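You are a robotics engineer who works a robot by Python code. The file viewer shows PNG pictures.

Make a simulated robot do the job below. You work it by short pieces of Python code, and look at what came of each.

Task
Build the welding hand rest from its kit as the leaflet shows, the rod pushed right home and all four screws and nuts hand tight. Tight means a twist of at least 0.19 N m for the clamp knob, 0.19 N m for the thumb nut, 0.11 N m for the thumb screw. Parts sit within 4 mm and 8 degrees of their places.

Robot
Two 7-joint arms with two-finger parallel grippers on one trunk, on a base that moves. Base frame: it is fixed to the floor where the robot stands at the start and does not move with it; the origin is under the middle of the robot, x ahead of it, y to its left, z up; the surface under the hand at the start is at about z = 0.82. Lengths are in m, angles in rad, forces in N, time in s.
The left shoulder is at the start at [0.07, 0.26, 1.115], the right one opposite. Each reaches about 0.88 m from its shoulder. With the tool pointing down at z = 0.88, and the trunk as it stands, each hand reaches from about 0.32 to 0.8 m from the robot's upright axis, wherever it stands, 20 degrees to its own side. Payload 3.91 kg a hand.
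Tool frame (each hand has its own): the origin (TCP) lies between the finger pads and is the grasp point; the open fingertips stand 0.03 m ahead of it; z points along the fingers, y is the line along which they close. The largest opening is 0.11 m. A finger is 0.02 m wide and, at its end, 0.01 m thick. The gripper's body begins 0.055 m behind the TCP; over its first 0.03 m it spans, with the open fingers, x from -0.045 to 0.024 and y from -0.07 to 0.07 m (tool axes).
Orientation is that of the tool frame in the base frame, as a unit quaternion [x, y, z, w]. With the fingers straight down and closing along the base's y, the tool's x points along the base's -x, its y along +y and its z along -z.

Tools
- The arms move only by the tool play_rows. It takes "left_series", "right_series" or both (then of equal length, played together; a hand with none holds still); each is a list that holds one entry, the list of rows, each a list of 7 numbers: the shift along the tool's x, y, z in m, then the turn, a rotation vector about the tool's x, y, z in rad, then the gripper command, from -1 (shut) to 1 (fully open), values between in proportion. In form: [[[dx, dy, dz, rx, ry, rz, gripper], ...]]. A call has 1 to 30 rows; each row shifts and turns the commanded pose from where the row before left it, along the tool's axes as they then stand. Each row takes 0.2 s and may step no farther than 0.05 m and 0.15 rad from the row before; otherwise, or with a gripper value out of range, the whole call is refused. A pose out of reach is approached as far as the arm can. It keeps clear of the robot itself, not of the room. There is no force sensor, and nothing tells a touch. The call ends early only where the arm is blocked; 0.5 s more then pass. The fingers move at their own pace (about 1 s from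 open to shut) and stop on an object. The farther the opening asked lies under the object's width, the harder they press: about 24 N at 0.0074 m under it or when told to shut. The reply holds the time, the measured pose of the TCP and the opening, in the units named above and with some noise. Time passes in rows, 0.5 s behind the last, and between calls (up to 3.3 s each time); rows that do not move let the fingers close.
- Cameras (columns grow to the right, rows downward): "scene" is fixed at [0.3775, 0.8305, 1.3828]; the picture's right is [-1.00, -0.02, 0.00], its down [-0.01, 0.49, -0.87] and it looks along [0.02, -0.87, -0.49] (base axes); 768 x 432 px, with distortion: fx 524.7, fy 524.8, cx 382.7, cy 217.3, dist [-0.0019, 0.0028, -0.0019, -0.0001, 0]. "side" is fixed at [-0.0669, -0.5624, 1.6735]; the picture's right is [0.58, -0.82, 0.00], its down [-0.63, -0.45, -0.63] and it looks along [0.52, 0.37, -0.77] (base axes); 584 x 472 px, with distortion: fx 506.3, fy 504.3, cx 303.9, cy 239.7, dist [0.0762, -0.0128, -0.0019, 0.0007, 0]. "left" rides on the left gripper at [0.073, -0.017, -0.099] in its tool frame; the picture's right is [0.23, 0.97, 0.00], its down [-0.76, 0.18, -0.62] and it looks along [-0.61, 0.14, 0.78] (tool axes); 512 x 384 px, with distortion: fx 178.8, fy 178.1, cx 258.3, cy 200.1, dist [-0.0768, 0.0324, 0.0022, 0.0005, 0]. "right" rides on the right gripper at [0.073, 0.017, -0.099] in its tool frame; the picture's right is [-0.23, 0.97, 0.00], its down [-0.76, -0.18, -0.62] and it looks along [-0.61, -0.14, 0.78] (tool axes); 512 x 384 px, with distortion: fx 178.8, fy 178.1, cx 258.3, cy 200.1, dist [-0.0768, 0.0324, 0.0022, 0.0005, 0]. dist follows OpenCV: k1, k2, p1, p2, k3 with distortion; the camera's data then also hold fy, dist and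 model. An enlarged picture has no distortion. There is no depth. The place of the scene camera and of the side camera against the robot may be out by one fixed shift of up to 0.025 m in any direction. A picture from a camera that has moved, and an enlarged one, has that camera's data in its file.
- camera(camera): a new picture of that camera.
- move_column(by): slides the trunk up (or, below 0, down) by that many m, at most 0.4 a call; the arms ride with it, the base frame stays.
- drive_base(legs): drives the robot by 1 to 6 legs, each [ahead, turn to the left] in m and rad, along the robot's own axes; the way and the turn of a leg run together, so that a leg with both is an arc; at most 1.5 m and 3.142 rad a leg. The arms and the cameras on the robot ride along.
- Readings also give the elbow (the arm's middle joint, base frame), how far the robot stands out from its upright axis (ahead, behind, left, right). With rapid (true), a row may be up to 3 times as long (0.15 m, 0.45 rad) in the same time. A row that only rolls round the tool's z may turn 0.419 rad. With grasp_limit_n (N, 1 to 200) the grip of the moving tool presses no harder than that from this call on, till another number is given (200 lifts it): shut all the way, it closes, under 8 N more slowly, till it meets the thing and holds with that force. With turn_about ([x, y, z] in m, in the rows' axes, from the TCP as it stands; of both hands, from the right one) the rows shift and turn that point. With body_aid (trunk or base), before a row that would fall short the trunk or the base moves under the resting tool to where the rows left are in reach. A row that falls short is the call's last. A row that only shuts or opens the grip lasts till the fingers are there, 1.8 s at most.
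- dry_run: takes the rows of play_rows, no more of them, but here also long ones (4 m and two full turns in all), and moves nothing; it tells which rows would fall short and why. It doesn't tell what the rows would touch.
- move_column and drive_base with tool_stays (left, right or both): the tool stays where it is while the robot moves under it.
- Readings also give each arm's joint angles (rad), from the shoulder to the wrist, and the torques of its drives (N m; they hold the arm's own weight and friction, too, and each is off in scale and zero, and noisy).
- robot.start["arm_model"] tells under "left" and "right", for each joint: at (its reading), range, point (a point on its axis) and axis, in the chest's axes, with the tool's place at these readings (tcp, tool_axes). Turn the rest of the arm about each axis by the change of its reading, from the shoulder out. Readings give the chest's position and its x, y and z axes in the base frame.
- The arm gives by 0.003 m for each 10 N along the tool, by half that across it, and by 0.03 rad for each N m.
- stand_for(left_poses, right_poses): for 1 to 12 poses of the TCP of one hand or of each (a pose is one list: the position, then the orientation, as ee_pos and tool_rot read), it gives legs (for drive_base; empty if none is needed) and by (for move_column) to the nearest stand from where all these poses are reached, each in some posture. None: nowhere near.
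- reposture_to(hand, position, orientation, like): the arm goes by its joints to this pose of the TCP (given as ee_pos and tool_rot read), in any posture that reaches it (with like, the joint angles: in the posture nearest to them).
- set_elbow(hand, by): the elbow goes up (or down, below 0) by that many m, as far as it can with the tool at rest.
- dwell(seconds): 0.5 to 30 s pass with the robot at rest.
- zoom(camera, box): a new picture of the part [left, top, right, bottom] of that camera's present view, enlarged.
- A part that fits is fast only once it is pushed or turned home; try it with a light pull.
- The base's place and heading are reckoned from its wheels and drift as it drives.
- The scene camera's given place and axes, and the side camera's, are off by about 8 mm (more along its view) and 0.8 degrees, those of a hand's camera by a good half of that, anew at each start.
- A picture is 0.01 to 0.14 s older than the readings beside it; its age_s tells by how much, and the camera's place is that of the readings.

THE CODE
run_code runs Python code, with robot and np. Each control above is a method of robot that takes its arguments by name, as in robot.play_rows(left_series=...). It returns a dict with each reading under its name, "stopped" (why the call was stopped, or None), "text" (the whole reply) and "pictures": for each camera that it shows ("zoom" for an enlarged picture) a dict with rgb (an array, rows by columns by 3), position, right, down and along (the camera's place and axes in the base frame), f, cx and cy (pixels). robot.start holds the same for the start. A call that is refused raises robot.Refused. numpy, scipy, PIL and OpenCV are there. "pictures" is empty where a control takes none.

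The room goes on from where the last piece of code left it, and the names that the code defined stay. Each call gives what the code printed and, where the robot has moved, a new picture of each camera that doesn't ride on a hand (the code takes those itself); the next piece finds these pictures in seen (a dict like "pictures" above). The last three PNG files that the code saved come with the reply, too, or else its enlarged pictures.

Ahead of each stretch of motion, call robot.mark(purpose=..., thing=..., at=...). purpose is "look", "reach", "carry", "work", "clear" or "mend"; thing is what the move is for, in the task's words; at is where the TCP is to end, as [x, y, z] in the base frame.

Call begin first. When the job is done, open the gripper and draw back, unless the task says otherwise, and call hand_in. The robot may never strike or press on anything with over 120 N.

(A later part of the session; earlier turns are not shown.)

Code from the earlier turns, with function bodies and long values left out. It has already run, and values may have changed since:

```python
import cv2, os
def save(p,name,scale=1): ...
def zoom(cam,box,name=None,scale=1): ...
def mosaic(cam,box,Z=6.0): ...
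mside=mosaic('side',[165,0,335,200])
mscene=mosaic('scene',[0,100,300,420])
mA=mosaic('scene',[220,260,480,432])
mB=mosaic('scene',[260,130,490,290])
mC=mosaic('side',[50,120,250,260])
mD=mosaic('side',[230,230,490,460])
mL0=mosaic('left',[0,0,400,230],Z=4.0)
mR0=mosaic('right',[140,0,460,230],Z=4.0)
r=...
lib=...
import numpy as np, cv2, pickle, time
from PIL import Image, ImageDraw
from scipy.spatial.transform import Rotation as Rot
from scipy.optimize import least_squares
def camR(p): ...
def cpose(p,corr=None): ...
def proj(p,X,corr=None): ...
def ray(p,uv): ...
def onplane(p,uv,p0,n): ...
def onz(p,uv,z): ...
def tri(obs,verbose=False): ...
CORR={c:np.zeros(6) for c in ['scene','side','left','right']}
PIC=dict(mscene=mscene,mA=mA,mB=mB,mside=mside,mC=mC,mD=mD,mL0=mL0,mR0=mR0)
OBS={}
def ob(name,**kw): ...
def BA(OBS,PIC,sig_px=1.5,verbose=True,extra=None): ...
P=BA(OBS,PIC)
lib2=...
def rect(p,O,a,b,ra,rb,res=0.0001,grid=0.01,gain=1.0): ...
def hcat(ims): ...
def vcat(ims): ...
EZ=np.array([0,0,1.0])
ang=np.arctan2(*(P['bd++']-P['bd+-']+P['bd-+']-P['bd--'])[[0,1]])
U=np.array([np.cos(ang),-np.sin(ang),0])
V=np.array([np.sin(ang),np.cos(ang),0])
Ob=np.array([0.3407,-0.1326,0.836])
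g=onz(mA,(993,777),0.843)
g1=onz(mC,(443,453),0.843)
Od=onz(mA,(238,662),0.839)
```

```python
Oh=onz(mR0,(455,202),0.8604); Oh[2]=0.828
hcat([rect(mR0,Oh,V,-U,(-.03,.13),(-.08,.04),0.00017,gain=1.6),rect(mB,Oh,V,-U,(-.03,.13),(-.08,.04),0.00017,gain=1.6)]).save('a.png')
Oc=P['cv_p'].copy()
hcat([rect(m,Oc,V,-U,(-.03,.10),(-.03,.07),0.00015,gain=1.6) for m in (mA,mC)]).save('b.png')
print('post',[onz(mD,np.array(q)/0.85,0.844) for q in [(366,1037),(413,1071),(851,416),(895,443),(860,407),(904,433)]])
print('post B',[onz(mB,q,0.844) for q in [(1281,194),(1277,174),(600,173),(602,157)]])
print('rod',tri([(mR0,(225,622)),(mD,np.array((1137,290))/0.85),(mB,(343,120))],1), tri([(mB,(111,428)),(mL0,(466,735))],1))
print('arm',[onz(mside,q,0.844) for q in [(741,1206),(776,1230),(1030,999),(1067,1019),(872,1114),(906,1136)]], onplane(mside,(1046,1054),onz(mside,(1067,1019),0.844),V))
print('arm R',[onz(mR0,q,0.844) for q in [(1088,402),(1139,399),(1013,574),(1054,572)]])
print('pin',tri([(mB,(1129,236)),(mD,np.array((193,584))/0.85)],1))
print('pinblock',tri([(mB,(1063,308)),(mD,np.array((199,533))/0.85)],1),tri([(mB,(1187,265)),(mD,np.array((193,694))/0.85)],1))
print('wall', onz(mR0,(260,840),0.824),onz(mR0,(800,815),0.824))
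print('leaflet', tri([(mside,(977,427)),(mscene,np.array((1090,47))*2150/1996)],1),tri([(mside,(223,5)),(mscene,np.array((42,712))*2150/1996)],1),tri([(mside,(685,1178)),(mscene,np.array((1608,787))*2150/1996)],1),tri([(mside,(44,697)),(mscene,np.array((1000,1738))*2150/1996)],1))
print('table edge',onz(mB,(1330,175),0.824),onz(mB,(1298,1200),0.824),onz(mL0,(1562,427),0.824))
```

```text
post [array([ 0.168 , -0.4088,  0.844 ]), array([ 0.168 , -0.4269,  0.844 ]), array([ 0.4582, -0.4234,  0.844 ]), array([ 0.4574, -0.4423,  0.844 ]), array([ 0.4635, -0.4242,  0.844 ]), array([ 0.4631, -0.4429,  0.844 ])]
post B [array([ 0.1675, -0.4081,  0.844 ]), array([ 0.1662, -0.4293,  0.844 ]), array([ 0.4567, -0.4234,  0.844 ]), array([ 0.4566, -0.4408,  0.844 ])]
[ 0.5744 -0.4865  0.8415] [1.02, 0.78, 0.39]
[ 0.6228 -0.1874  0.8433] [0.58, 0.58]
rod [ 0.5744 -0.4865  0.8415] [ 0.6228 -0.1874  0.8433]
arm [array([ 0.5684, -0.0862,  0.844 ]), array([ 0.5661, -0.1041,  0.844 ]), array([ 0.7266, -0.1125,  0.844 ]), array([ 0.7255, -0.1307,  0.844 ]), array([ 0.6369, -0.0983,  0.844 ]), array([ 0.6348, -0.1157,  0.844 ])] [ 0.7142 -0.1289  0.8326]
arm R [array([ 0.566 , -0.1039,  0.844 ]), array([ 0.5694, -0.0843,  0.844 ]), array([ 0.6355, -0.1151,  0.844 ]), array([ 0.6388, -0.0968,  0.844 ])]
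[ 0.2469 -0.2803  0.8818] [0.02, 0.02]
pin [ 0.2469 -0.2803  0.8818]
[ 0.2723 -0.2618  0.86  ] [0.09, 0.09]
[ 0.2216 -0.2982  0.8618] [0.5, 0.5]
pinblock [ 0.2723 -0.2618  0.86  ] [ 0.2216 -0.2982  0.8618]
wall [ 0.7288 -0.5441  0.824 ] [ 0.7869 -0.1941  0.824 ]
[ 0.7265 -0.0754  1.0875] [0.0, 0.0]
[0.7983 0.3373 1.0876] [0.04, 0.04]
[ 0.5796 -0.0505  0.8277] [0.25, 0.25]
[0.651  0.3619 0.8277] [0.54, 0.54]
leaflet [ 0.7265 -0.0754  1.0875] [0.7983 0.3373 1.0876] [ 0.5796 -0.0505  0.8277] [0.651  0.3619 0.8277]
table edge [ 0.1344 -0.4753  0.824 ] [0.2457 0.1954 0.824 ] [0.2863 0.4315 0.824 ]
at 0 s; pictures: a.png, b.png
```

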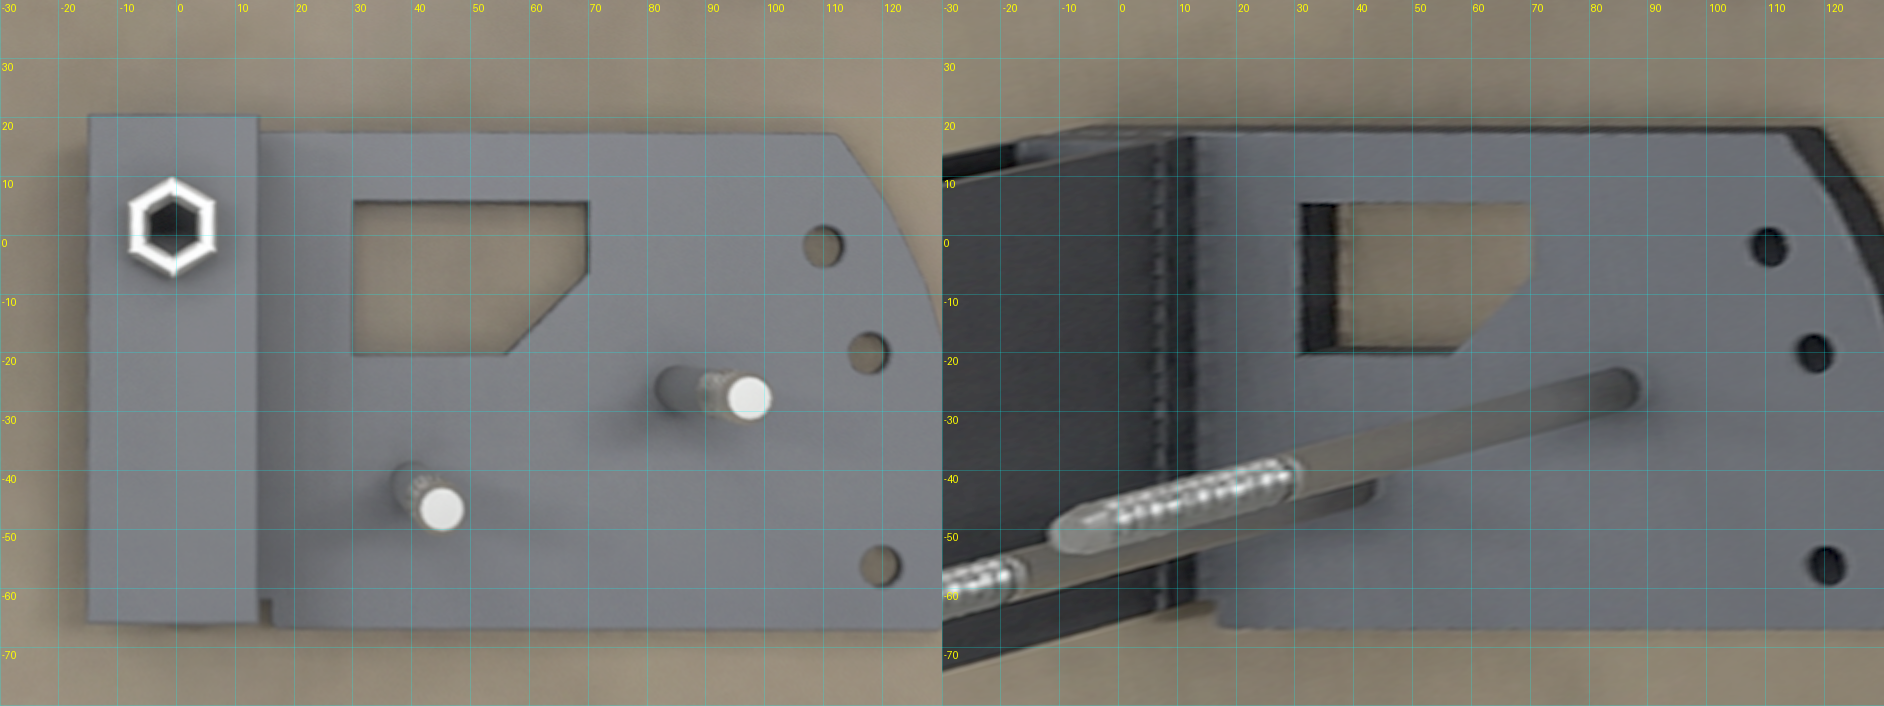

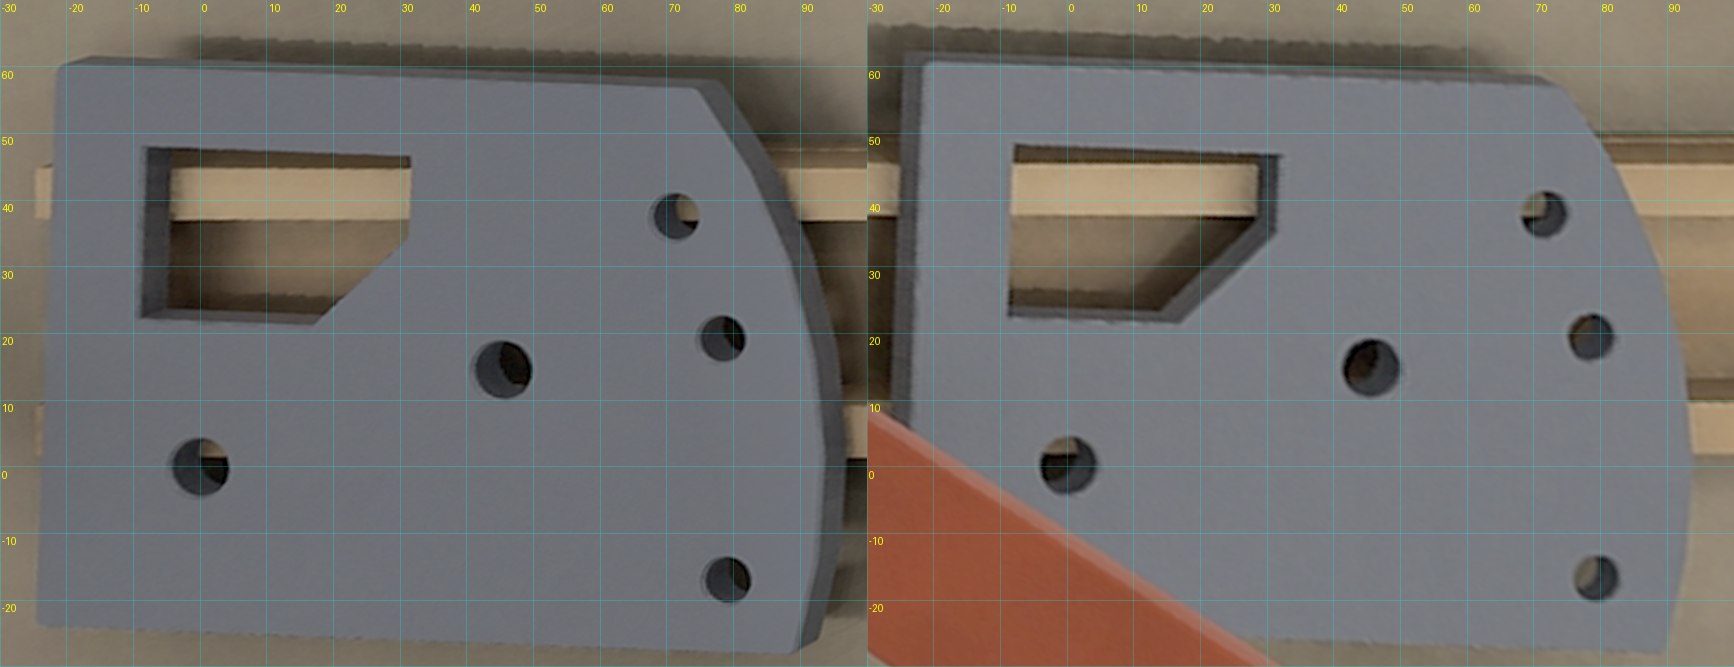

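```python
lib3=r'''
AM=robot.start['arm_model']
def fk(hand,q):
    m=AM[hand]; R=np.eye(3); t=np.zeros(3); pts=[]
    for i in range(7):
        a=np.array(m['axis'][i],float); a/=np.linalg.norm(a); p=np.array(m['point'][i])
        pts.append(R@p+t)
        Ri=Rot.from_rotvec(a*(q[i]-m['at'][i])).as_matrix()
        t=t+R@(p-Ri@p); R=R@Ri
    T=np.array(m['tool_axes'],float).T
    return R@np.array(m['tcp'])+t, R@T, np.array(pts)
def ik(hand,pos,Rm,q0,chest,w=0.002):
    lo,hi=np.array(AM[hand]['range']).T
    q0=np.clip(q0,lo+0.011,hi-0.011)
    def res(q):
        p,R,_=fk(hand,q); return np.concatenate([p+chest-pos,0.2*Rot.from_matrix(Rm.T@R).as_rotvec(),w*(q-q0)])
    s=least_squares(res,q0,bounds=(lo+0.01,hi-0.01),max_nfev=60)
    return s.x,np.linalg.norm(s.fun[:6])
def frame(z,x):
    z=np.asarray(z,float); z=z/np.linalg.norm(z); x=np.asarray(x,float); x=x-z*(x@z); x/=np.linalg.norm(x)
    return np.stack([x,np.cross(z,x),z],1)
def Rz(a): return Rot.from_rotvec([0,0,a]).as_matrix()
def Rax(ax,a): return Rot.from_rotvec(np.asarray(ax,float)/np.linalg.norm(ax)*a).as_matrix()
def quat(R): return Rot.from_matrix(R).as_quat()
def rv(R): return Rot.from_matrix(R).as_rotvec()
def pose7(p,R): return [float(x) for x in list(p)+list(quat(R))]
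def G(gap): return float(np.clip(gap/0.11*2-1,-1,1))
def relrows(p0,R0,poses):
    rows=[]
    for p,R,g in poses:
        rows.append([float(x) for x in list(R0.T@(p-p0))+list(rv(R0.T@R))+[g]]); p0,R0=p,R
    return rows
def meas(hand,r=None):
    r=LAST if r is None else r
    return np.array(r[hand+'_ee_pos'],float),Rot.from_quat(r[hand+'_tool_rot']).as_matrix()
'''
open('lib3.py','w').write(lib3); exec(lib3)
LAST=robot.start
for h in ('left','right'):
    p,R,pts=fk(h,LAST[h+'_joint angles']); print(p+LAST['chest position'],meas(h)[0],rv(R.T@meas(h)[1]))
K0=np.array([0.3407,-0.1330,0.8355])
def kit(u,v,z): return K0+u*U+v*V+z*EZ
Rdown=frame(-EZ,-U); Rfwd=frame(U,-EZ)
p0,R0=meas('left')
r=robot.dry_run(left_series=[relrows(p0,R0,[(kit(0.03,0,0.12),Rdown,0),(kit(0.03,0,0.07),Rdown,0)])]); print(r)
r=robot.dry_run(left_series=[relrows(p0,R0,[(kit(-0.05,0.04,0.255),Rfwd,0)])]); print(r)
print(robot.stand_for(left_poses=[pose7(kit(-0.09,0.0,0.213),Rfwd),pose7(kit(-0.09,0.12,0.27),Rfwd),pose7(kit(-0.015,0.04,0.255),Rfwd),pose7([0.38,0.127,0.88],Rdown)]))
```

```text
[0.3629 0.1309 1.1366] [0.3635 0.1314 1.1381] [ 0.0004  0.0002 -0.0017]
[ 0.5362 -0.3518  1.0571] [ 0.5374 -0.3507  1.0583] [ 0.0014  0.0016 -0.0007]
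{'stopped': None, 'text': 'every row is in reach', 'every row is in reach': '', 'pictures': {}}
{'stopped': None, 'text': "left hand would fall short: row 1 (row 1: the arm would meet the robot's body; short by 0.146 m and 0.977 rad; no clear posture reaches the last pose from here; it does with the base -0.1 m ahead and 0.0 to the left and the trunk moved by 0.3; with body_aid the robot looks for a place from which the rows are in reach)", 'left hand would fall short': "row 1 (row 1: the arm would meet the robot's body; short by 0.146 m and 0.977 rad; no clear posture reaches the last pose from here; it does with the base -0.1 m ahead and 0.0 to the left and the trunk moved by 0.3; with body_aid the robot looks for a place from which the rows are in reach)", 'pictures': {}}
{'stopped': None, 'text': 'legs: [[0.0, 0.785], [-0.1061, 0.0], [0.0, -0.785]]\nby: 0.3', 'legs': [[0.0, 0.785], [-0.1061, 0.0], [0.0, -0.785]], 'by': 0.3, 'pictures': {}}
at 0 s; pictures: scene, side
```

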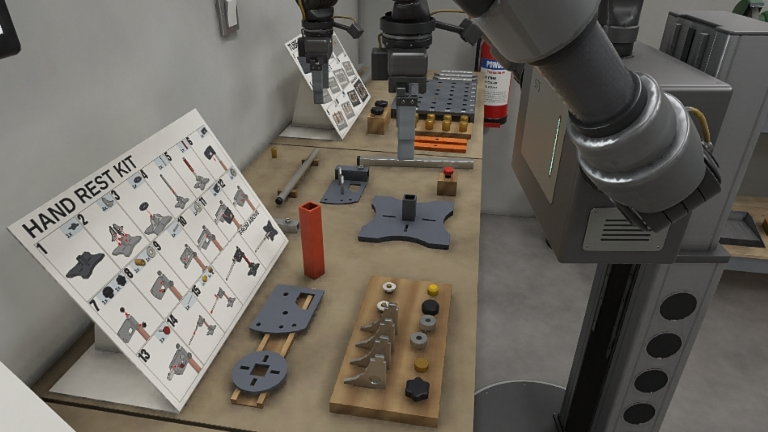

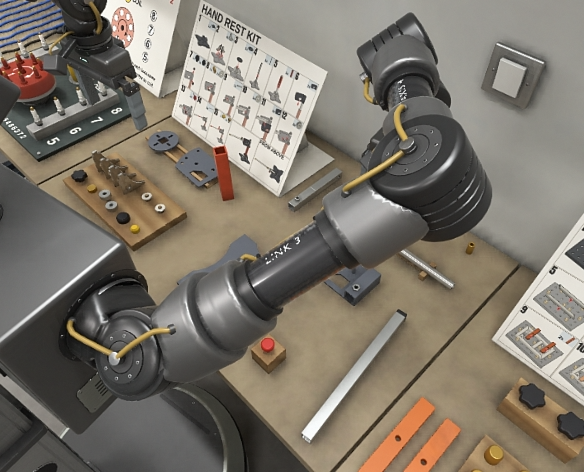

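```python
rng=np.random.default_rng(0)
def family(hand,pos,Rm,chest,n=40):
    lo,hi=np.array(AM[hand]['range']).T; out=[]
    for i in range(n):
        q0=lo+(hi-lo)*rng.random(7)
        q,e=ik(hand,pos,Rm,q0,chest,w=1e-4)
        if e<1e-3: out.append(np.concatenate([q,fk(hand,q)[2][3]+chest]))
    return np.array(sorted(out,key=lambda a:a[9]))
CH=np.array([0,0,1.1137])
np.set_printoptions(precision=2,suppress=True,linewidth=160)
def showfam(name,hand,pos,Rm,chest,n=30,k=6):
    f=family(hand,np.array(pos),Rm,chest,n); print(name,len(f))
    if len(f): print(f[np.unique(np.linspace(0,len(f)-1,k).astype(int))])
t=time.time()
showfam('L board','left',[0.40,0.25,0.91],Rdown,CH)
showfam('L base','left',kit(0.03,0,0.07),Rdown,CH)
showfam('R post','right',[0.31,-0.425,0.855],Rdown,CH)
showfam('L fwd B','left',kit(-0.05,0.04,0.255),Rfwd,CH+[-0.25,0,0])
showfam('R fwd B','right',kit(-0.05,0.0,0.235),Rfwd,CH+[-0.25,0,0])
showfam('L board B','left',[0.33,0.2,0.88],Rdown,CH+[-0.25,0,0])
print(time.time()-t)
```

```text
L board 0
L base 4
[[ 1.88 -0.37 -1.7   1.59 -1.32  0.29 -2.9   0.4   0.1   1.22]
 [ 2.05 -0.39 -1.87  1.64 -1.05  0.4  -2.81  0.38  0.09  1.26]
 [ 2.05 -0.39 -1.87  1.64 -1.04  0.41 -2.8   0.37  0.09  1.26]
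 [ 2.05 -0.39 -1.87  1.64 -1.04  0.41 -2.8   0.37  0.09  1.26]]
R post 12
[[ 1.98  1.33 -2.04  2.49 -1.46  0.01  2.87  0.18 -0.62  1.15]
 [ 1.98  1.33 -2.04  2.49 -1.46  0.01  2.87  0.18 -0.62  1.15]
 [ 1.67 -0.14  1.65  2.48  1.46  0.01  2.54  0.45 -0.24  1.15]
 [ 1.84 -0.11  1.85  2.47  1.21 -0.03  2.56  0.44 -0.25  1.21]
 [-0.6   2.09  0.22  2.46 -0.97 -0.05  2.83  0.2  -0.59  1.26]
 [-0.63  2.56 -0.28  2.45 -0.27 -0.1   2.74  0.28 -0.48  1.35]]
L fwd B 6
[[ 1.24 -0.07 -1.11  1.96 -1.03 -1.86  2.05  0.18  0.21  1.01]
 [ 1.3  -0.04 -1.2   1.97 -0.86 -1.84  1.99  0.19  0.22  1.02]
 [ 1.52  0.04 -1.55  1.99 -0.19 -1.8   1.73  0.2   0.24  1.1 ]
 [ 1.72  0.   -1.87  1.99  0.4  -1.8   1.5   0.2   0.23  1.16]
 [ 1.79 -0.03 -1.98  1.98  0.62 -1.82  1.42  0.19  0.22  1.18]
 [ 1.93 -0.15 -2.23  1.95  1.09 -1.87  1.24  0.17  0.18  1.23]]
R fwd B 0
L board B 6
[[ 1.74  0.4  -1.77  1.47 -1.46  0.17  2.47  0.18  0.38  1.17]
 [ 1.74  0.4  -1.77  1.47 -1.46  0.17  2.47  0.18  0.38  1.17]
 [ 1.74  0.4  -1.77  1.47 -1.46  0.17  2.47  0.18  0.38  1.17]
 [ 1.75  0.4  -1.78  1.47 -1.44  0.17  2.48  0.18  0.38  1.17]
 [ 1.83  0.38 -1.95  1.51 -1.3   0.26  2.52  0.17  0.37  1.2 ]
 [ 1.94  0.33 -2.17  1.55 -1.1   0.36  2.6   0.17  0.36  1.23]]
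25.03013515472412
at 0 s; pictures: none, as the robot has not moved
```

```python
lib4=r'''
def _rot(a,th):
    K=np.array([[0,-a[2],a[1]],[a[2],0,-a[0]],[-a[1],a[0],0]])
    return np.eye(3)+np.sin(th)[:,None,None]*K+(1-np.cos(th))[:,None,None]*(K@K)
_M={}
for _h in ('left','right'):
    m=AM[_h]; A=np.array(m['axis'],float); A/=np.linalg.norm(A,axis=1)[:,None]
    T=np.array(m['tool_axes'],float).T; u_,_,v_=np.linalg.svd(T)
    _M[_h]=(A,np.array(m['point']),np.array(m['at']),np.array(m['tcp']),u_@v_,np.array(m['range']))
def fkb(hand,Q):
    A,Pt,at,tcp,T,_=_M[hand]; n=len(Q); R=np.tile(np.eye(3),(n,1,1)); t=np.zeros((n,3)); pts=np.zeros((n,7,3)); ax=np.zeros((n,7,3))
    for i in range(7):
        pts[:,i]=R@Pt[i]+t; ax[:,i]=R@A[i]; Ri=_rot(A[i],Q[:,i]-at[i])
        t=t+np.einsum('nij,nj->ni',R,Pt[i]-Ri@Pt[i]); R=R@Ri
    p=R@tcp+t; J=np.concatenate([np.cross(ax,p[:,None]-pts),ax],2).transpose(0,2,1)
    return p,R@T,pts,J
def ikb(hand,pos,Rm,Q,it=40,free7=False):
    lo,hi=_M[hand][5].T.copy(); lo=lo+0.005; hi=hi-0.005
    if free7: lo[6]=-99; hi[6]=99
    Q=np.clip(Q,lo,hi); W=np.array([1,1,1,.25,.25,.25])
    for k in range(it):
        p,R,pts,J=fkb(hand,Q); e=np.concatenate([pos-p,Rot.from_matrix(Rm@R.transpose(0,2,1)).as_rotvec()],1)*W; J=J*W[:,None]
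        for rep in range(2):
            dq=np.einsum('nji,nj->ni',J,np.linalg.solve(J@J.transpose(0,2,1)+1e-5*np.eye(6),e[...,None])[...,0])
            blk=((Q<=lo+1e-9)&(dq<0))|((Q>=hi-1e-9)&(dq>0)); J=J*(~blk)[:,None,:]
        s=np.abs(dq).max(1,keepdims=True); dq=dq*np.minimum(1,0.4/np.maximum(s,1e-9)); Q=np.clip(Q+dq,lo,hi)
        if np.abs(e).max()<1e-5: break
    p,R,pts,J=fkb(hand,Q); e=np.concatenate([pos-p,Rot.from_matrix(Rm@R.transpose(0,2,1)).as_rotvec()],1)*W
    return Q,np.linalg.norm(e,axis=1),pts
_rng=np.random.default_rng(1)
def fam(hand,pos,Rm,stand=(0,0,0,0),n=60):
    """natural-branch postures; stand=(x,y,heading,trunk)"""
    Rb=Rz(stand[2]); c=np.array([stand[0],stand[1],1.1137+stand[3]])
    Q=np.array([0.3,-0.3,-2.4,0.5,-1.4,-1.9,-3])+_rng.random((n,7))*np.array([2.2,1.7,2.0,1.9,2.8,3.8,6])
    Q,e,pts=ikb(hand,Rb.T@(np.asarray(pos)-c),Rb.T@Rm,Q,free7=True)
    ok=(e<5e-4)&(Q[:,2]<0.3)&(Q[:,0]>-0.3)&(Q[:,1]<1.6); Q=Q[ok]; Q[:,6]=(Q[:,6]+np.pi)%(2*np.pi)-np.pi
    E=pts[ok,3]@Rb.T+c; o=np.argsort(E[:,2]); return Q[o],E[o]
def margin(hand,Q):
    lo,hi=_M[hand][5].T; return np.minimum(Q-lo,hi-Q)[:,:6].min(1)
def best(hand,pos,Rm,stand):
    Q,E=fam(hand,pos,Rm,stand)
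    if not len(Q): return None
    m=margin(hand,Q); i=m.argmax(); return m[i],Q[i],E[i]
'''
open('lib4.py','w').write(lib4); exec(lib4)
t=time.time()
keys=[('L board far','left',[0.41,0.33,0.91],Rdown),('L washer','left',[0.382,0.127,0.882],Rdown),('L base','left',kit(0,-0.03,0.068),Rdown),('L disc','left',[0.56,0.3,0.865],Rdown),
('L cover','left',[0.54,0.165,0.865],Rdown),('L cap top','left',kit(0,0,0.35),Rdown),('L knob','left',kit(-0.11,0,0.213),Rfwd),('L pin','left',kit(-0.11,0.12,0.27),Rfwd),('L wash','left',kit(-0.016,0.04,0.255),Rfwd),
('R post','right',[0.31,-0.425,0.858],Rdown),('R head','right',[0.47,-0.34,0.86],Rdown),('R pin','right',[0.247,-0.28,0.9],Rdown),('R headput','right',kit(-0.018,0,0.235),Rfwd),('R headup','right',kit(-0.018,0,0.35),Rfwd),('R bush','right',kit(-0.09,0.085,0.24),Rfwd),('R nutpick','right',[0.3244,0.214,0.883],Rdown)]
stands=[(0,0,0,0),(0,0,0,.12),(-.1,0,0,.12),(-.2,0,0,0),(-.2,0,0,.12),(-.2,0,0,.22),(-.28,0,0,0),(-.28,0,0,.12),(-.35,0,0,.1)]
print(stands)
for nme,h,p,R in keys:
    print('%12s'%nme,' '.join('   --     ' if (b:=best(h,p,R,s)) is None else '%4.2f/%5.2f'%(b[0],b[1][6]) for s in stands))
print(time.time()-t)
```

```text
[(0, 0, 0, 0), (0, 0, 0, 0.12), (-0.1, 0, 0, 0.12), (-0.2, 0, 0, 0), (-0.2, 0, 0, 0.12), (-0.2, 0, 0, 0.22), (-0.28, 0, 0, 0), (-0.28, 0, 0, 0.12), (-0.35, 0, 0, 0.1)]
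 L board far 0.23/ 2.75 0.33/ 2.68 0.32/ 2.47 0.28/ 2.25 0.37/ 2.21 0.43/ 2.10 0.16/ 1.90 0.28/ 1.87    --     
    L washer 0.21/-2.91 0.34/-3.02 0.35/ 2.92 0.37/ 2.70 0.42/ 2.64 0.45/ 2.48 0.25/ 2.33 0.32/ 2.33 0.22/ 0.08
      L base    --         --         --         --         --         --         --         --         --     
      L disc 0.34/ 2.46 0.42/ 2.38 0.37/ 2.06    --         --         --         --         --         --     
     L cover 0.40/ 2.79 0.42/ 2.70 0.39/ 2.37 0.30/ 0.41    --         --         --         --         --     
   L cap top 0.11/-2.71 0.10/-2.79 0.04/ 3.06    --         --         --         --         --         --     
      L knob    --      0.07/-0.90 0.05/-0.84    --      0.06/-0.68 0.17/-0.31 0.10/ 1.79 0.11/ 2.15 0.27/ 2.34
       L pin    --         --         --         --      0.12/-1.06 0.33/-0.56 0.18/ 1.63 0.22/-0.74 0.38/ 2.23
      L wash    --         --      0.02/-0.88 0.16/ 1.65 0.15/ 2.07 0.23/-0.22 0.42/ 1.45 0.35/ 2.25 0.39/ 1.39
      R post 0.03/ 2.86 0.22/ 2.68 0.37/ 2.60 0.27/ 2.54 0.38/ 2.48 0.48/ 2.32 0.30/ 2.37 0.40/ 2.31 0.30/ 2.04
      R head 0.33/ 2.89 0.40/ 2.79 0.40/ 2.59 0.27/ 2.31 0.35/ 2.27 0.52/ 0.32 0.33/ 0.07    --         --     
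       R pin    --         --      0.10/-2.97 0.35/ 3.14 0.39/ 3.06 0.42/ 2.90 0.33/ 2.92 0.40/ 2.86 0.34/ 2.72
   R headput    --         --         --         --      0.24/-0.85 0.40/-0.42 0.16/ 1.77 0.32/-0.58 0.38/-0.35
    R headup    --         --         --      0.01/-1.79    --      0.22/-0.92 0.15/ 1.25 0.16/ 1.81 0.38/ 1.70
      R bush    --      0.03/-1.17 0.08/-1.12    --      0.07/-0.96 0.22/-0.57    --      0.12/-0.77 0.15/-0.60
   R nutpick    --         --         --         --         --         --         --         --         --     
10.046433687210083
at 0 s; pictures: none, as the robot has not moved
```

```python
import itertools
def scan(keys,stands,n=24):
    out=np.zeros((len(stands),len(keys)))
    S=np.array(stands,float)
    for j,(nme,h,p,R) in enumerate(keys):
        Rb=Rot.from_rotvec(np.outer(S[:,2],EZ)).as_matrix(); c=np.stack([S[:,0],S[:,1],1.1137+S[:,3]],1)
        pos=np.repeat(np.einsum('nji,nj->ni',Rb,np.asarray(p)-c),n,0); Rm=np.repeat(Rb.transpose(0,2,1)@R,n,0)
        Q=np.array([0.3,-0.3,-2.4,0.5,-1.4,-1.9,-3])+_rng.random((len(pos),7))*np.array([2.2,1.7,2.0,1.9,2.8,3.8,6])
        Q,e,pts=ikb(h,pos,Rm,Q,it=30,free7=True)
        ok=(e<1e-3)&(Q[:,2]<0.3)&(Q[:,0]>-0.3)&(Q[:,1]<1.6)
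        out[:,j]=np.where(ok,margin(h,Q),-1).reshape(-1,n).max(1)
    return out
keysA=[('L g far','left',[0.41,0.33,0.91],Rdown),('L base-v','left',kit(0,-0.03,0.068),Rdown),('L base-u','left',kit(-0.03,0,0.13),Rdown),('L disc','left',[0.56,0.3,0.865],Rdown),('R post','right',[0.31,-0.425,0.858],Rdown),('R head','right',[0.47,-0.34,0.86],Rdown),('R postput','right',kit(0,-0.015,0.16),frame(V,EZ)),('R postup','right',kit(0,-0.015,0.23),frame(V,EZ)),('L slup','left',kit(0,0.015,0.43),frame(-V,EZ)),('L slput','left',kit(0,0.015,0.17),frame(-V,EZ))]
st=list(itertools.product([0,-.08,-.15],[0],np.radians([-10,-20,-30]),[0,.1,.2]))
t=time.time(); o=scan(keysA,st); print(time.time()-t,[k[0] for k in keysA])
for s,r_ in zip(st,o): print(np.round([s[0],s[1],np.degrees(s[2]),s[3]],2),r_)
```

```text
3.480731964111328 ['L g far', 'L base-v', 'L base-u', 'L disc', 'R post', 'R head', 'R postput', 'R postup', 'L slup', 'L slput']
[  0.   0. -10.   0.] [0.07 0.12 0.19 0.1  0.17 0.36 0.12 0.05 0.23 0.17]
[  0.    0.  -10.    0.1] [0.16 0.09 0.15 0.3  0.27 0.28 0.3  0.16 0.13 0.34]
[  0.    0.  -10.    0.2] [0.34 0.07 0.1  0.38 0.47 0.43 0.56 0.37 0.12 0.57]
[  0.   0. -20.   0.] [-1.    0.26  0.29  0.08  0.34  0.36  0.27  0.2   0.09  0.03]
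[  0.    0.  -20.    0.1] [ 0.03  0.25  0.27  0.29  0.39  0.29  0.43  0.31 -1.    0.2 ]
[  0.    0.  -20.    0.2] [ 0.24  0.23  0.22  0.5   0.45  0.44  0.68  0.5  -1.    0.46]
[  0.   0. -30.   0.] [-1.    0.37  0.21 -1.    0.38  0.26  0.44  0.39 -1.   -1.  ]
[  0.    0.  -30.    0.1] [-1.    0.33  0.22  0.22  0.42  0.4   0.58  0.47 -1.    0.08]
[  0.    0.  -30.    0.2] [-1.    0.28  0.29  0.53  0.4   0.34  0.82  0.65 -1.    0.35]
[ -0.08   0.   -10.     0.  ] [0.18 0.17 0.26 0.17 0.27 0.34 0.38 0.33 0.48 0.43]
[ -0.08   0.   -10.     0.1 ] [0.27 0.15 0.23 0.25 0.3  0.37 0.55 0.43 0.37 0.57]
[ -0.08   0.   -10.     0.2 ] [0.37 0.14 0.22 0.29 0.39 0.45 0.77 0.61 0.37 0.77]
[ -0.08   0.   -20.     0.  ] [0.03 0.34 0.39 0.22 0.35 0.2  0.56 0.51 0.31 0.25]
[ -0.08   0.   -20.     0.1 ] [0.18 0.3  0.32 0.37 0.38 0.28 0.7  0.58 0.2  0.41]
[ -0.08   0.   -20.     0.2 ] [0.4  0.32 0.34 0.18 0.47 0.39 0.92 0.75 0.2  0.63]
[ -0.08   0.   -30.     0.  ] [-1.    0.48  0.35  0.05  0.38  0.14  0.72  0.68  0.16  0.1 ]
[ -0.08   0.   -30.     0.1 ] [-1.    0.43  0.36  0.31  0.35  0.14  0.81  0.76  0.05  0.26]
[ -0.08   0.   -30.     0.2 ] [0.41 0.4  0.43 0.53 0.33 0.13 0.73 0.79 0.05 0.52]
[ -0.15   0.   -10.     0.  ] [0.19 0.17 0.27 0.2  0.28 0.22 0.64 0.59 0.71 0.66]
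[ -0.15   0.   -10.     0.1 ] [0.33 0.16 0.26 0.33 0.36 0.34 0.78 0.67 0.61 0.79]
[ -0.15   0.   -10.     0.2 ] [0.38 0.13 0.24 0.51 0.46 0.43 1.01 0.84 0.62 0.89]
[ -0.15   0.   -20.     0.  ] [0.11 0.36 0.39 0.25 0.29 0.19 0.82 0.76 0.53 0.49]
[ -0.15   0.   -20.     0.1 ] [0.21 0.35 0.43 0.36 0.41 0.24 0.9  0.85 0.44 0.62]
[ -0.15   0.   -20.     0.2 ] [ 0.42  0.34  0.41  0.45  0.39 -1.    0.81  0.88  0.44  0.85]
[ -0.15   0.   -30.     0.  ] [-1.    0.42  0.41  0.16  0.32 -1.    0.7   0.69  0.38  0.31]
[ -0.15   0.   -30.     0.1 ] [ 0.03  0.31  0.33  0.35  0.41 -1.    0.65  0.69  0.27  0.48]
[ -0.15   0.   -30.     0.2 ] [ 0.36  0.44  0.39  0.48  0.4  -1.    0.56  0.63  0.27  0.69]
at 0 s; pictures: none, as the robot has not moved
```

```python
keysB=[('L knobpick','left',[0.35,0.34,0.885],Rdown),('L washer','left',[0.382,0.127,0.882],Rdown),('L cover','left',[0.54,0.165,0.865],Rdown),('L captop','left',kit(0,0,0.35),Rdown),('L knob','left',kit(-0.10,0,0.213),Rfwd),('L pin','left',kit(-0.11,0.12,0.27),Rfwd),('L nut','left',kit(-0.05,0.04,0.255),Rfwd),('L armput','left',kit(0,0.16,0.28),Rdown),
('R head','right',[0.47,-0.34,0.86],Rdown),('R headput','right',kit(-0.018,0,0.235),Rfwd),('R headup','right',kit(-0.018,0,0.35),Rfwd),('R bush','right',kit(-0.08,0.085,0.24),Rfwd),('R pin','right',kit(-0.11,0.12,0.27),Rfwd)]
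st=list(itertools.product([-.2,-.27,-.34],[0,-.1],np.radians([10,0,-10,-20]),[0.0,.12,.24]))
t=time.time(); o=scan(keysB,st,n=16); print(time.time()-t,[k[0] for k in keysB])
for s,r_ in zip(st,o): print(np.round([s[0],s[1],np.degrees(s[2]),s[3]],2),' '.join('  - ' if x<0 else '%4.2f'%x for x in r_))
```

```text
7.613626956939697 ['L knobpick', 'L washer', 'L cover', 'L captop', 'L knob', 'L pin', 'L nut', 'L armput', 'R head', 'R headput', 'R headup', 'R bush', 'R pin']
[-0.2  0.  10.   0. ] 0.31 0.08   -    -  0.03 0.05 0.19 0.01 0.26   -    -    -    - 
[-0.2   0.   10.    0.12] 0.37 0.27   -    -  0.03 0.09 0.18 0.05 0.39 0.09   -  0.10   - 
[-0.2   0.   10.    0.24] 0.33 0.18   -    -  0.13 0.33 0.17 0.08 0.43 0.25 0.10 0.20 0.17
[-0.2  0.   0.   0. ] 0.30 0.38 0.29   -    -    -  0.04 0.06 0.13   -  0.01   -    - 
[-0.2   0.    0.    0.12] 0.28 0.35   -    -  0.04 0.05 0.08 0.22 0.28 0.24   -  0.07   - 
[-0.2   0.    0.    0.24] 0.41 0.41   -    -  0.18 0.36 0.24 0.16 0.52 0.31 0.24 0.21 0.05
[ -0.2   0.  -10.    0. ] 0.14 0.08 0.14 0.01   -    -    -  0.22 0.08 0.03 0.03   -    - 
[ -0.2    0.   -10.     0.12] 0.31 0.38 0.39 0.14 0.05 0.00 0.07 0.39 0.34 0.19 0.04 0.04   - 
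[ -0.2    0.   -10.     0.24] 0.50 0.48   -  0.19 0.20 0.22 0.18 0.41   -  0.38 0.19 0.19 0.11
[ -0.2   0.  -20.    0. ] 0.11 0.27 0.07 0.07   -    -    -  0.19   -  0.19 0.19   -    - 
[ -0.2    0.   -20.     0.12] 0.23 0.28 0.24 0.37 0.12   -  0.07 0.25   -  0.17 0.19 0.02   - 
[ -0.2    0.   -20.     0.24] 0.48 0.43 0.50 0.32 0.26 0.09 0.19 0.17   -  0.34 0.20 0.17 0.07
[-0.2 -0.1 10.   0. ] 0.27 0.28   -    -    -    -  0.22 0.19 0.27   -    -    -    - 
[-0.2  -0.1  10.    0.12] 0.18 0.39   -    -  0.20 0.07 0.17 0.29 0.32 0.10   -    -    - 
[-0.2  -0.1  10.    0.24] 0.38 0.41   -    -  0.36 0.32 0.39 0.33 0.43 0.21 0.13 0.04   - 
[-0.2 -0.1  0.   0. ] 0.19 0.37 0.18 0.06   -    -  0.09 0.14 0.30   -    -    -    - 
[-0.2  -0.1   0.    0.12] 0.27 0.33   -  0.19 0.20   -  0.19 0.34 0.35 0.10   -    -    - 
[-0.2  -0.1   0.    0.24] 0.49 0.40   -  0.24 0.40 0.20 0.38 0.41 0.39 0.04 0.11 0.04   - 
[ -0.2  -0.1 -10.    0. ] 0.11 0.32 0.06 0.03   -    -    -  0.13 0.05   -    -    -    - 
[ -0.2   -0.1  -10.     0.12] 0.22 0.19 0.33 0.25 0.15   -  0.10 0.20 0.27 0.01   -    -    - 
[ -0.2   -0.1  -10.     0.24] 0.52 0.37   -  0.39 0.29 0.10 0.37 0.15   -  0.11 0.05   -    - 
[ -0.2  -0.1 -20.    0. ]   -  0.23 0.14 0.19   -    -    -  0.14   -  0.11 0.10   -    - 
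[ -0.2   -0.1  -20.     0.12] 0.26 0.31 0.38 0.33 0.02   -    -  0.16   -  0.09 0.11   -    - 
[ -0.2   -0.1  -20.     0.24] 0.58 0.42 0.35 0.30 0.36   -  0.25 0.10   -  0.13 0.13   -    - 
[-0.27  0.   10.    0.  ] 0.24 0.02   -    -  0.10 0.30 0.27   -  0.13 0.05 0.01   -    - 
[-0.27  0.   10.    0.12] 0.12 0.13   -    -  0.04 0.24 0.17   -  0.43 0.24 0.05 0.09 0.01
[-0.27  0.   10.    0.24] 0.34   -    -    -  0.10 0.20 0.17   -    -  0.39 0.12 0.22 0.07
[-0.27  0.    0.    0.  ] 0.30 0.27   -    -  0.09 0.14 0.27   -  0.23 0.12 0.11   -    - 
[-0.27  0.    0.    0.12] 0.32 0.25   -    -  0.08 0.10 0.27 0.13   -  0.29 0.13 0.10 0.00
[-0.27  0.    0.    0.24] 0.38 0.34   -    -  0.19 0.36 0.24 0.19   -  0.41 0.28 0.25 0.13
[ -0.27   0.   -10.     0.  ] 0.18 0.34   -    -    -  0.06 0.13 0.12   -  0.26 0.26 0.04   - 
[ -0.27   0.   -10.     0.12] 0.24 0.38   -    -  0.09 0.09 0.17 0.18   -  0.25 0.26 0.09   - 
[ -0.27   0.   -10.     0.24] 0.49 0.41   -  0.06 0.20 0.36 0.25 0.10   -  0.31 0.30 0.20 0.08
[ -0.27   0.   -20.     0.  ] 0.12 0.29 0.24   -    -    -    -  0.17   -  0.41 0.40 0.15 0.10
[ -0.27   0.   -20.     0.12] 0.19 0.38 0.43 0.18 0.15 0.01 0.19 0.15   -  0.33 0.41 0.19 0.03
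[ -0.27   0.   -20.     0.24] 0.40 0.49   -  0.21 0.29 0.27 0.25 0.34   -  0.31 0.34 0.13 0.04
[-0.27 -0.1  10.    0.  ] 0.12 0.22   -    -  0.24 0.20 0.46   -  0.21   -  0.03   -    - 
[-0.27 -0.1  10.    0.12] 0.29 0.21   -    -  0.24 0.29 0.34 0.04 0.45 0.18 0.00 0.01   - 
[-0.27 -0.1  10.    0.24] 0.15 0.19   -    -  0.34 0.46 0.42 0.10   -  0.05 0.17 0.08 0.01
[-0.27 -0.1   0.    0.  ] 0.24 0.27   -    -  0.08 0.04 0.31   -  0.27 0.04 0.04   -    - 
[-0.27 -0.1   0.    0.12] 0.36 0.28   -  0.01 0.28 0.13 0.24 0.27   -  0.11 0.04   -    - 
[-0.27 -0.1   0.    0.24] 0.32 0.40   -  0.08 0.40 0.37 0.47 0.24   -  0.25 0.14 0.06   - 
[ -0.27  -0.1  -10.     0.  ] 0.19 0.14   -    -    -    -  0.18 0.13   -  0.18 0.18 0.03   - 
[ -0.27  -0.1  -10.     0.12] 0.28 0.36   -  0.27 0.13   -  0.29 0.12   -  0.19 0.19 0.07 0.02
[ -0.27  -0.1  -10.     0.24] 0.45 0.45   -  0.32 0.41 0.24 0.45 0.18   -  0.22 0.20 0.04   - 
[ -0.27  -0.1  -20.     0.  ] 0.04 0.24 0.09 0.01   -    -  0.02 0.13   -  0.23 0.22   -    - 
[ -0.27  -0.1  -20.     0.12] 0.30 0.37 0.42 0.17 0.15   -  0.13 0.23   -  0.14 0.23   -    - 
[ -0.27  -0.1  -20.     0.24] 0.38 0.50   -  0.21 0.34 0.12 0.39 0.27   -  0.08 0.14   -    - 
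[-0.34  0.   10.    0.  ] 0.13   -    -    -  0.16 0.51 0.26   -    -  0.23 0.22 0.02   - 
[-0.34  0.   10.    0.12] 0.25   -    -    -  0.08 0.34 0.20   -    -  0.39 0.23 0.19 0.09
[-0.34  0.   10.    0.24]   -    -    -    -  0.07 0.36 0.15   -    -  0.42 0.36 0.18 0.08
[-0.34  0.    0.    0.  ] 0.20 0.14   -    -  0.33 0.38 0.44   -    -  0.35 0.34 0.11 0.02
[-0.34  0.    0.    0.12] 0.35 0.25   -    -  0.25 0.34 0.35 0.09   -  0.32 0.35 0.14 0.03
[-0.34  0.    0.    0.24] 0.33   -    -    -  0.22 0.39 0.31 0.06   -  0.40 0.32 0.17 0.11
[ -0.34   0.   -10.     0.  ] 0.25 0.22   -    -  0.18 0.24 0.36   -    -  0.48 0.48 0.26 0.17
[ -0.34   0.   -10.     0.12] 0.34 0.24   -    -  0.18 0.31 0.34   -    -  0.46 0.48 0.25 0.19
[ -0.34   0.   -10.     0.24] 0.48 0.37   -  0.03 0.30 0.37 0.34 0.18   -  0.39 0.38 0.22 0.15
[ -0.34   0.   -20.     0.  ] 0.13 0.23   -    -  0.03 0.11 0.23   -    -  0.42 0.40 0.20 0.15
[ -0.34   0.   -20.     0.12] 0.27 0.22   -    -  0.21 0.08 0.26 0.07   -  0.33 0.42 0.15 0.08
[ -0.34   0.   -20.     0.24] 0.49 0.45   -  0.06 0.25 0.42 0.42 0.26   -  0.27 0.33 0.08   - 
[-0.34 -0.1  10.    0.  ] 0.26   -    -    -  0.41 0.45 0.52   -    -  0.13 0.13   -    - 
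[-0.34 -0.1  10.    0.12]   -    -    -    -  0.27 0.49 0.44   -    -  0.21 0.13 0.06   - 
[-0.34 -0.1  10.    0.24]   -    -    -    -  0.35 0.62 0.42   -    -  0.25 0.23 0.12 0.05
[-0.34 -0.1   0.    0.  ]   -  0.06   -    -  0.32 0.27 0.54   -    -  0.27 0.27 0.11 0.06
[-0.34 -0.1   0.    0.12] 0.40 0.33   -    -  0.32 0.35 0.42 0.10   -  0.28 0.26 0.14 0.04
[-0.34 -0.1   0.    0.24]   -    -    -    -  0.40 0.54 0.52 0.06   -  0.32 0.28 0.21 0.15
[ -0.34  -0.1  -10.     0.  ] 0.16 0.15   -    -  0.18 0.10 0.37   -    -  0.34 0.38 0.16 0.06
[ -0.34  -0.1  -10.     0.12] 0.33 0.30   -    -  0.31 0.19 0.43 0.05   -  0.29 0.39 0.11 0.03
[ -0.34  -0.1  -10.     0.24] 0.13 0.54   -  0.12 0.44 0.43 0.57 0.26   -  0.20 0.30 0.01   - 
[ -0.34  -0.1  -20.     0.  ] 0.16 0.25   -    -  0.08   -  0.22   -    -  0.17 0.16   -    - 
[ -0.34  -0.1  -20.     0.12] 0.33 0.32   -  0.07 0.29 0.05 0.33 0.19   -  0.09 0.17   -    - 
[ -0.34  -0.1  -20.     0.24] 0.41 0.42   -  0.27 0.51 0.29 0.53 0.30   -  0.02 0.10   -    -
at 0 s; pictures: none, as the robot has not moved
```

```python
def tiltR(d,th):  # tool down, tilted by th toward horizontal direction d; tool x toward -d/down
    d=np.asarray(d,float)/np.linalg.norm(d); z=-EZ*np.cos(th)+d*np.sin(th); return frame(z,-d)
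def tcp(g,R,a=0.022): return np.asarray(g)-a*R[:,2]
Rb30=tiltR([1,-.25,0],.6); Ra=tiltR(U,.6)
keysAll=[('Lg','left',[0.41,0.33,0.91],Rdown),('Lb-v','left',kit(0,-0.03,0.068),Rdown),('Ldis','left',[0.56,0.3,0.865],Rdown),('Lcov','left',[0.54,0.165,0.865],Rdown),('Lcap','left',kit(0,0,0.35),Rdown),('Lkno','left',kit(-0.10,0,0.213),Rfwd),('Lpin','left',kit(-0.11,0.12,0.27),Rfwd),('Lnut','left',kit(-0.05,0.04,0.255),Rfwd),('Lslu','left',kit(-0.015,0,0.43),Rfwd),('Larm','left',tcp([0.6,-0.1,0.835],Ra),Ra),
('Rpos','right',[0.31,-0.425,0.858],Rdown),('Rhed','right',[0.47,-0.34,0.86],Rdown),('Rhpu','right',kit(-0.018,0,0.235),Rfwd),('Rhup','right',kit(-0.018,0,0.35),Rfwd),('Rbus','right',kit(-0.08,0.085,0.24),Rfwd),('Rpin','right',kit(-0.11,0.12,0.27),Rfwd),('Rbpk','right',tcp([0.687,-0.473,0.842],Rb30),Rb30),('Rbp0','right',[0.687,-0.473,0.865],Rdown),('Rarm','right',tcp([0.6,-0.1,0.835],Ra),Ra),('Rrod','right',[0.6,-0.337,0.865],Rdown),('Rrpu','right',kit(0,0.35,0.28),Rdown)]
st=list(itertools.product([0.0,-.08,-.14,-.2],[0],np.radians([0,-7,-14,-21]),[.1,.22,.3]))
t=time.time(); o=scan(keysAll,st,n=30); print(time.time()-t); print(' '*22+' '.join(k[0].ljust(4) for k in keysAll))
for s,r_ in zip(st,o): print('%5.2f %4.1f %4.0f %4.2f '%(s[0],s[1],np.degrees(s[2]),s[3]),' '.join('  - ' if x<0 else '%4.2f'%x for x in r_))
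```

```text
15.462910652160645
                      Lg   Lb-v Ldis Lcov Lcap Lkno Lpin Lnut Lslu Larm Rpos Rhed Rhpu Rhup Rbus Rpin Rbpk Rbp0 Rarm Rrod Rrpu
 0.00  0.0    0 0.10  0.30   -  0.32 0.41 0.11 0.03   -    -    -  0.25 0.18 0.38   -    -    -    -  0.72 0.38 0.37 0.39   - 
 0.00  0.0    0 0.22  0.30 0.04 0.43 0.47 0.06 0.11 0.03 0.07   -  0.27 0.47 0.42 0.02   -  0.02   -  0.93   -  0.66 0.47   - 
 0.00  0.0    0 0.30  0.52 0.03 0.56 0.48 0.03 0.07 0.12 0.19   -  0.16 0.62 0.55 0.12   -    -    -  0.67   -  0.62 0.51   - 
 0.00  0.0   -7 0.10  0.20 0.03 0.36 0.42 0.22 0.04   -    -    -  0.35 0.27 0.39   -    -  0.03   -  0.69   -  0.40 0.39   - 
 0.00  0.0   -7 0.22  0.40 0.06 0.50 0.48 0.17 0.01 0.06 0.22   -  0.42 0.44 0.44 0.10   -  0.01 0.01 0.82   -  0.52 0.45   - 
 0.00  0.0   -7 0.30  0.53 0.11 0.54 0.54 0.14 0.07 0.03 0.25   -  0.34 0.62 0.55 0.23 0.03 0.01   -  0.31   -  0.47 0.34   - 
 0.00  0.0  -14 0.10  0.11 0.14 0.37 0.39 0.33 0.02   -    -    -  0.39 0.30 0.41   -    -  0.04   -  0.74   -  0.31 0.34   - 
 0.00  0.0  -14 0.22  0.34 0.14 0.45 0.45 0.28 0.01   -  0.18   -  0.56 0.48 0.42 0.20   -  0.03 0.04 0.57   -  0.38 0.41   - 
 0.00  0.0  -14 0.30  0.55 0.19 0.59 0.55 0.24 0.01   -  0.12   -  0.51 0.60 0.52 0.40 0.09   -  0.01   -    -  0.29   -    - 
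 0.00  0.0  -21 0.10  0.03 0.25 0.28 0.33 0.44   -    -    -    -  0.32 0.39 0.43   -    -  0.08   -  0.60   -  0.22 0.27   - 
 0.00  0.0  -21 0.22  0.29 0.23 0.49 0.50 0.37   -    -  0.08   -  0.69 0.36 0.47 0.25   -  0.13 0.03   -    -  0.23 0.18   - 
 0.00  0.0  -21 0.30  0.50 0.27 0.64 0.53 0.33   -    -  0.07   -  0.66 0.56 0.36 0.45 0.15 0.12 0.11   -    -  0.10   -    - 
-0.08  0.0    0 0.10  0.36   -  0.35 0.38 0.05 0.01   -    -    -  0.20 0.30 0.37   -    -  0.04   -  0.71   -  0.48 0.32   - 
-0.08  0.0    0 0.22  0.42   -  0.40 0.43 0.06 0.18 0.16 0.20   -  0.08 0.53 0.50 0.21   -  0.21 0.15 0.34   -  0.56 0.50   - 
-0.08  0.0    0 0.30  0.53   -  0.47 0.39 0.05 0.21 0.39 0.24   -    -  0.64 0.57 0.42 0.10 0.08 0.14   -    -  0.45   -    - 
-0.08  0.0   -7 0.10  0.13 0.09 0.37 0.39 0.20 0.01   -    -    -  0.37 0.34 0.40   -    -  0.02   -  0.62   -  0.41 0.31   - 
-0.08  0.0   -7 0.22  0.45 0.09 0.48 0.46 0.16 0.18 0.11 0.21   -  0.32 0.41 0.44 0.28 0.00 0.23 0.14   -    -  0.38   -    - 
-0.08  0.0   -7 0.30  0.54 0.07 0.56 0.53 0.19 0.22 0.26 0.28   -    -  0.50 0.51 0.39 0.18 0.29 0.07   -    -  0.18   -    - 
-0.08  0.0  -14 0.10  0.28 0.22 0.26 0.36 0.33 0.03   -    -    -  0.45 0.33 0.38 0.04   -  0.01   -    -    -  0.26   -    - 
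-0.08  0.0  -14 0.22  0.44 0.20 0.35 0.45 0.33 0.19 0.05 0.16   -  0.51 0.49 0.46 0.32 0.07 0.20 0.13   -    -  0.17   -    - 
-0.08  0.0  -14 0.30  0.58 0.21 0.54 0.56 0.31 0.22 0.11 0.29 0.00 0.38 0.56 0.37 0.35 0.26 0.17 0.20   -    -    -    -    - 
-0.08  0.0  -21 0.10  0.14 0.29 0.35 0.34 0.46 0.04   -  0.00   -  0.48 0.40 0.39 0.07   -    -    -    -    -  0.07   -    - 
-0.08  0.0  -21 0.22  0.46 0.33 0.53 0.45 0.44 0.02 0.01 0.22   -  0.68 0.47 0.35 0.35 0.13 0.21 0.13   -    -    -    -    - 
-0.08  0.0  -21 0.30  0.60 0.33 0.56 0.49 0.41 0.19 0.07 0.29 0.02 0.59 0.53 0.16 0.43 0.24 0.25 0.21   -    -    -    -    - 
-0.14  0.0    0 0.10  0.37   -  0.41 0.30   -  0.01   -    -    -  0.05 0.35 0.37 0.04   -  0.02   -    -    -  0.50   -    - 
-0.14  0.0    0 0.22  0.41   -  0.22 0.31 0.02 0.17 0.23 0.18   -    -  0.49 0.43 0.32 0.05 0.21 0.13   -    -  0.42   -    - 
-0.14  0.0    0 0.30  0.45   -    -    -  0.02 0.19 0.44 0.26   -    -  0.60 0.55 0.38 0.23 0.27 0.20   -    -    -    -    - 
-0.14  0.0   -7 0.10  0.35 0.09 0.34 0.38 0.14 0.03   -  0.01   -  0.29 0.26 0.38 0.12   -  0.01   -    -    -  0.31   -    - 
-0.14  0.0   -7 0.22  0.45 0.06 0.47 0.45 0.18 0.19 0.16 0.22   -    -  0.41 0.43 0.26 0.11 0.22 0.11   -    -    -    -    - 
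-0.14  0.0   -7 0.30  0.52 0.04   -  0.36 0.18 0.23 0.17 0.27 0.02   -  0.60 0.41 0.43 0.21 0.24 0.09   -    -    -    -    - 
-0.14  0.0  -14 0.10  0.21 0.21 0.35 0.37 0.30 0.04   -  0.01   -  0.49 0.35 0.31 0.14   -    -    -    -    -  0.09   -    - 
-0.14  0.0  -14 0.22  0.44 0.22 0.43 0.47 0.33 0.20 0.09 0.14   -  0.39 0.27 0.37 0.29 0.14 0.18 0.10   -    -    -    -    - 
-0.14  0.0  -14 0.30  0.57 0.19 0.53 0.59 0.33 0.19 0.34 0.31 0.04   -  0.56   -  0.37 0.30 0.24 0.17   -    -    -    -    - 
-0.14  0.0  -21 0.10  0.22 0.35 0.35 0.38 0.38 0.05   -  0.01   -  0.59 0.41 0.27 0.14 0.01   -    -    -    -    -    -    - 
-0.14  0.0  -21 0.22  0.38 0.34 0.49 0.50 0.45 0.22 0.02 0.23   -  0.61 0.47   -  0.34 0.16 0.17 0.08   -    -    -    -    - 
-0.14  0.0  -21 0.30  0.60 0.34 0.52 0.60 0.42 0.25 0.09 0.28 0.06 0.41 0.54   -  0.37 0.30 0.20 0.15   -    -    -    -    - 
-0.20  0.0    0 0.10  0.36   -    -    -    -  0.03 0.04 0.04 0.16   -  0.25 0.36 0.20   -  0.04   -    -    -  0.35   -    - 
-0.20  0.0    0 0.22  0.44   -    -    -    -  0.17 0.32 0.19 0.16   -  0.52 0.56 0.37 0.09 0.21 0.11   -    -    -    -    - 
-0.20  0.0    0 0.30  0.49   -    -    -    -  0.20 0.44 0.27 0.16   -  0.58   -  0.45 0.30 0.27 0.19   -    -    -    -    - 
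-0.20  0.0   -7 0.10  0.33 0.01 0.31 0.35 0.04 0.05 0.00 0.05 0.05   -  0.33 0.31 0.20   -  0.02   -    -    -    -    -    - 
-0.20  0.0   -7 0.22  0.43   -    -    -  0.12 0.21 0.26 0.24 0.05   -  0.46   -  0.33 0.14 0.19 0.08   -    -    -    -    - 
-0.20  0.0   -7 0.30  0.53   -    -    -  0.13 0.23 0.44 0.31 0.07   -  0.58   -  0.41 0.34 0.25 0.12   -    -    -    -    - 
-0.20  0.0  -14 0.10  0.31 0.22 0.40 0.30 0.23 0.07   -  0.06   -  0.36 0.38 0.26 0.18 0.10 0.01   -    -    -    -    -    - 
-0.20  0.0  -14 0.22  0.44 0.17 0.18 0.54 0.30 0.21 0.17 0.27   -    -  0.43   -  0.30 0.18 0.18 0.06   -    -    -    -    - 
-0.20  0.0  -14 0.30  0.53 0.14   -    -  0.31 0.27 0.40 0.31 0.09   -  0.54   -  0.26 0.31 0.22 0.14   -    -    -    -    - 
-0.20  0.0  -21 0.10  0.25 0.25 0.30 0.30 0.33 0.08   -  0.03   -  0.59 0.37   -  0.19 0.21   -    -    -    -    -    -    - 
-0.20  0.0  -21 0.22  0.29 0.36 0.15 0.48 0.33 0.24 0.10 0.22   -  0.40 0.40   -  0.33 0.19 0.14 0.04   -    -    -    -    - 
-0.20  0.0  -21 0.30  0.56 0.30   -  0.38 0.39 0.17 0.28 0.35 0.11   -  0.45   -  0.34 0.28 0.18 0.10   -    -    -    -    -
at 0 s; pictures: none, as the robot has not moved
```

```python
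p=zoom('scene',[470,0,768,432],'a.png',1.6)
p=zoom('side',[0,150,300,472],'b.png',1.4)
```

```text
at 0 s; pictures: a.png, b.png
```

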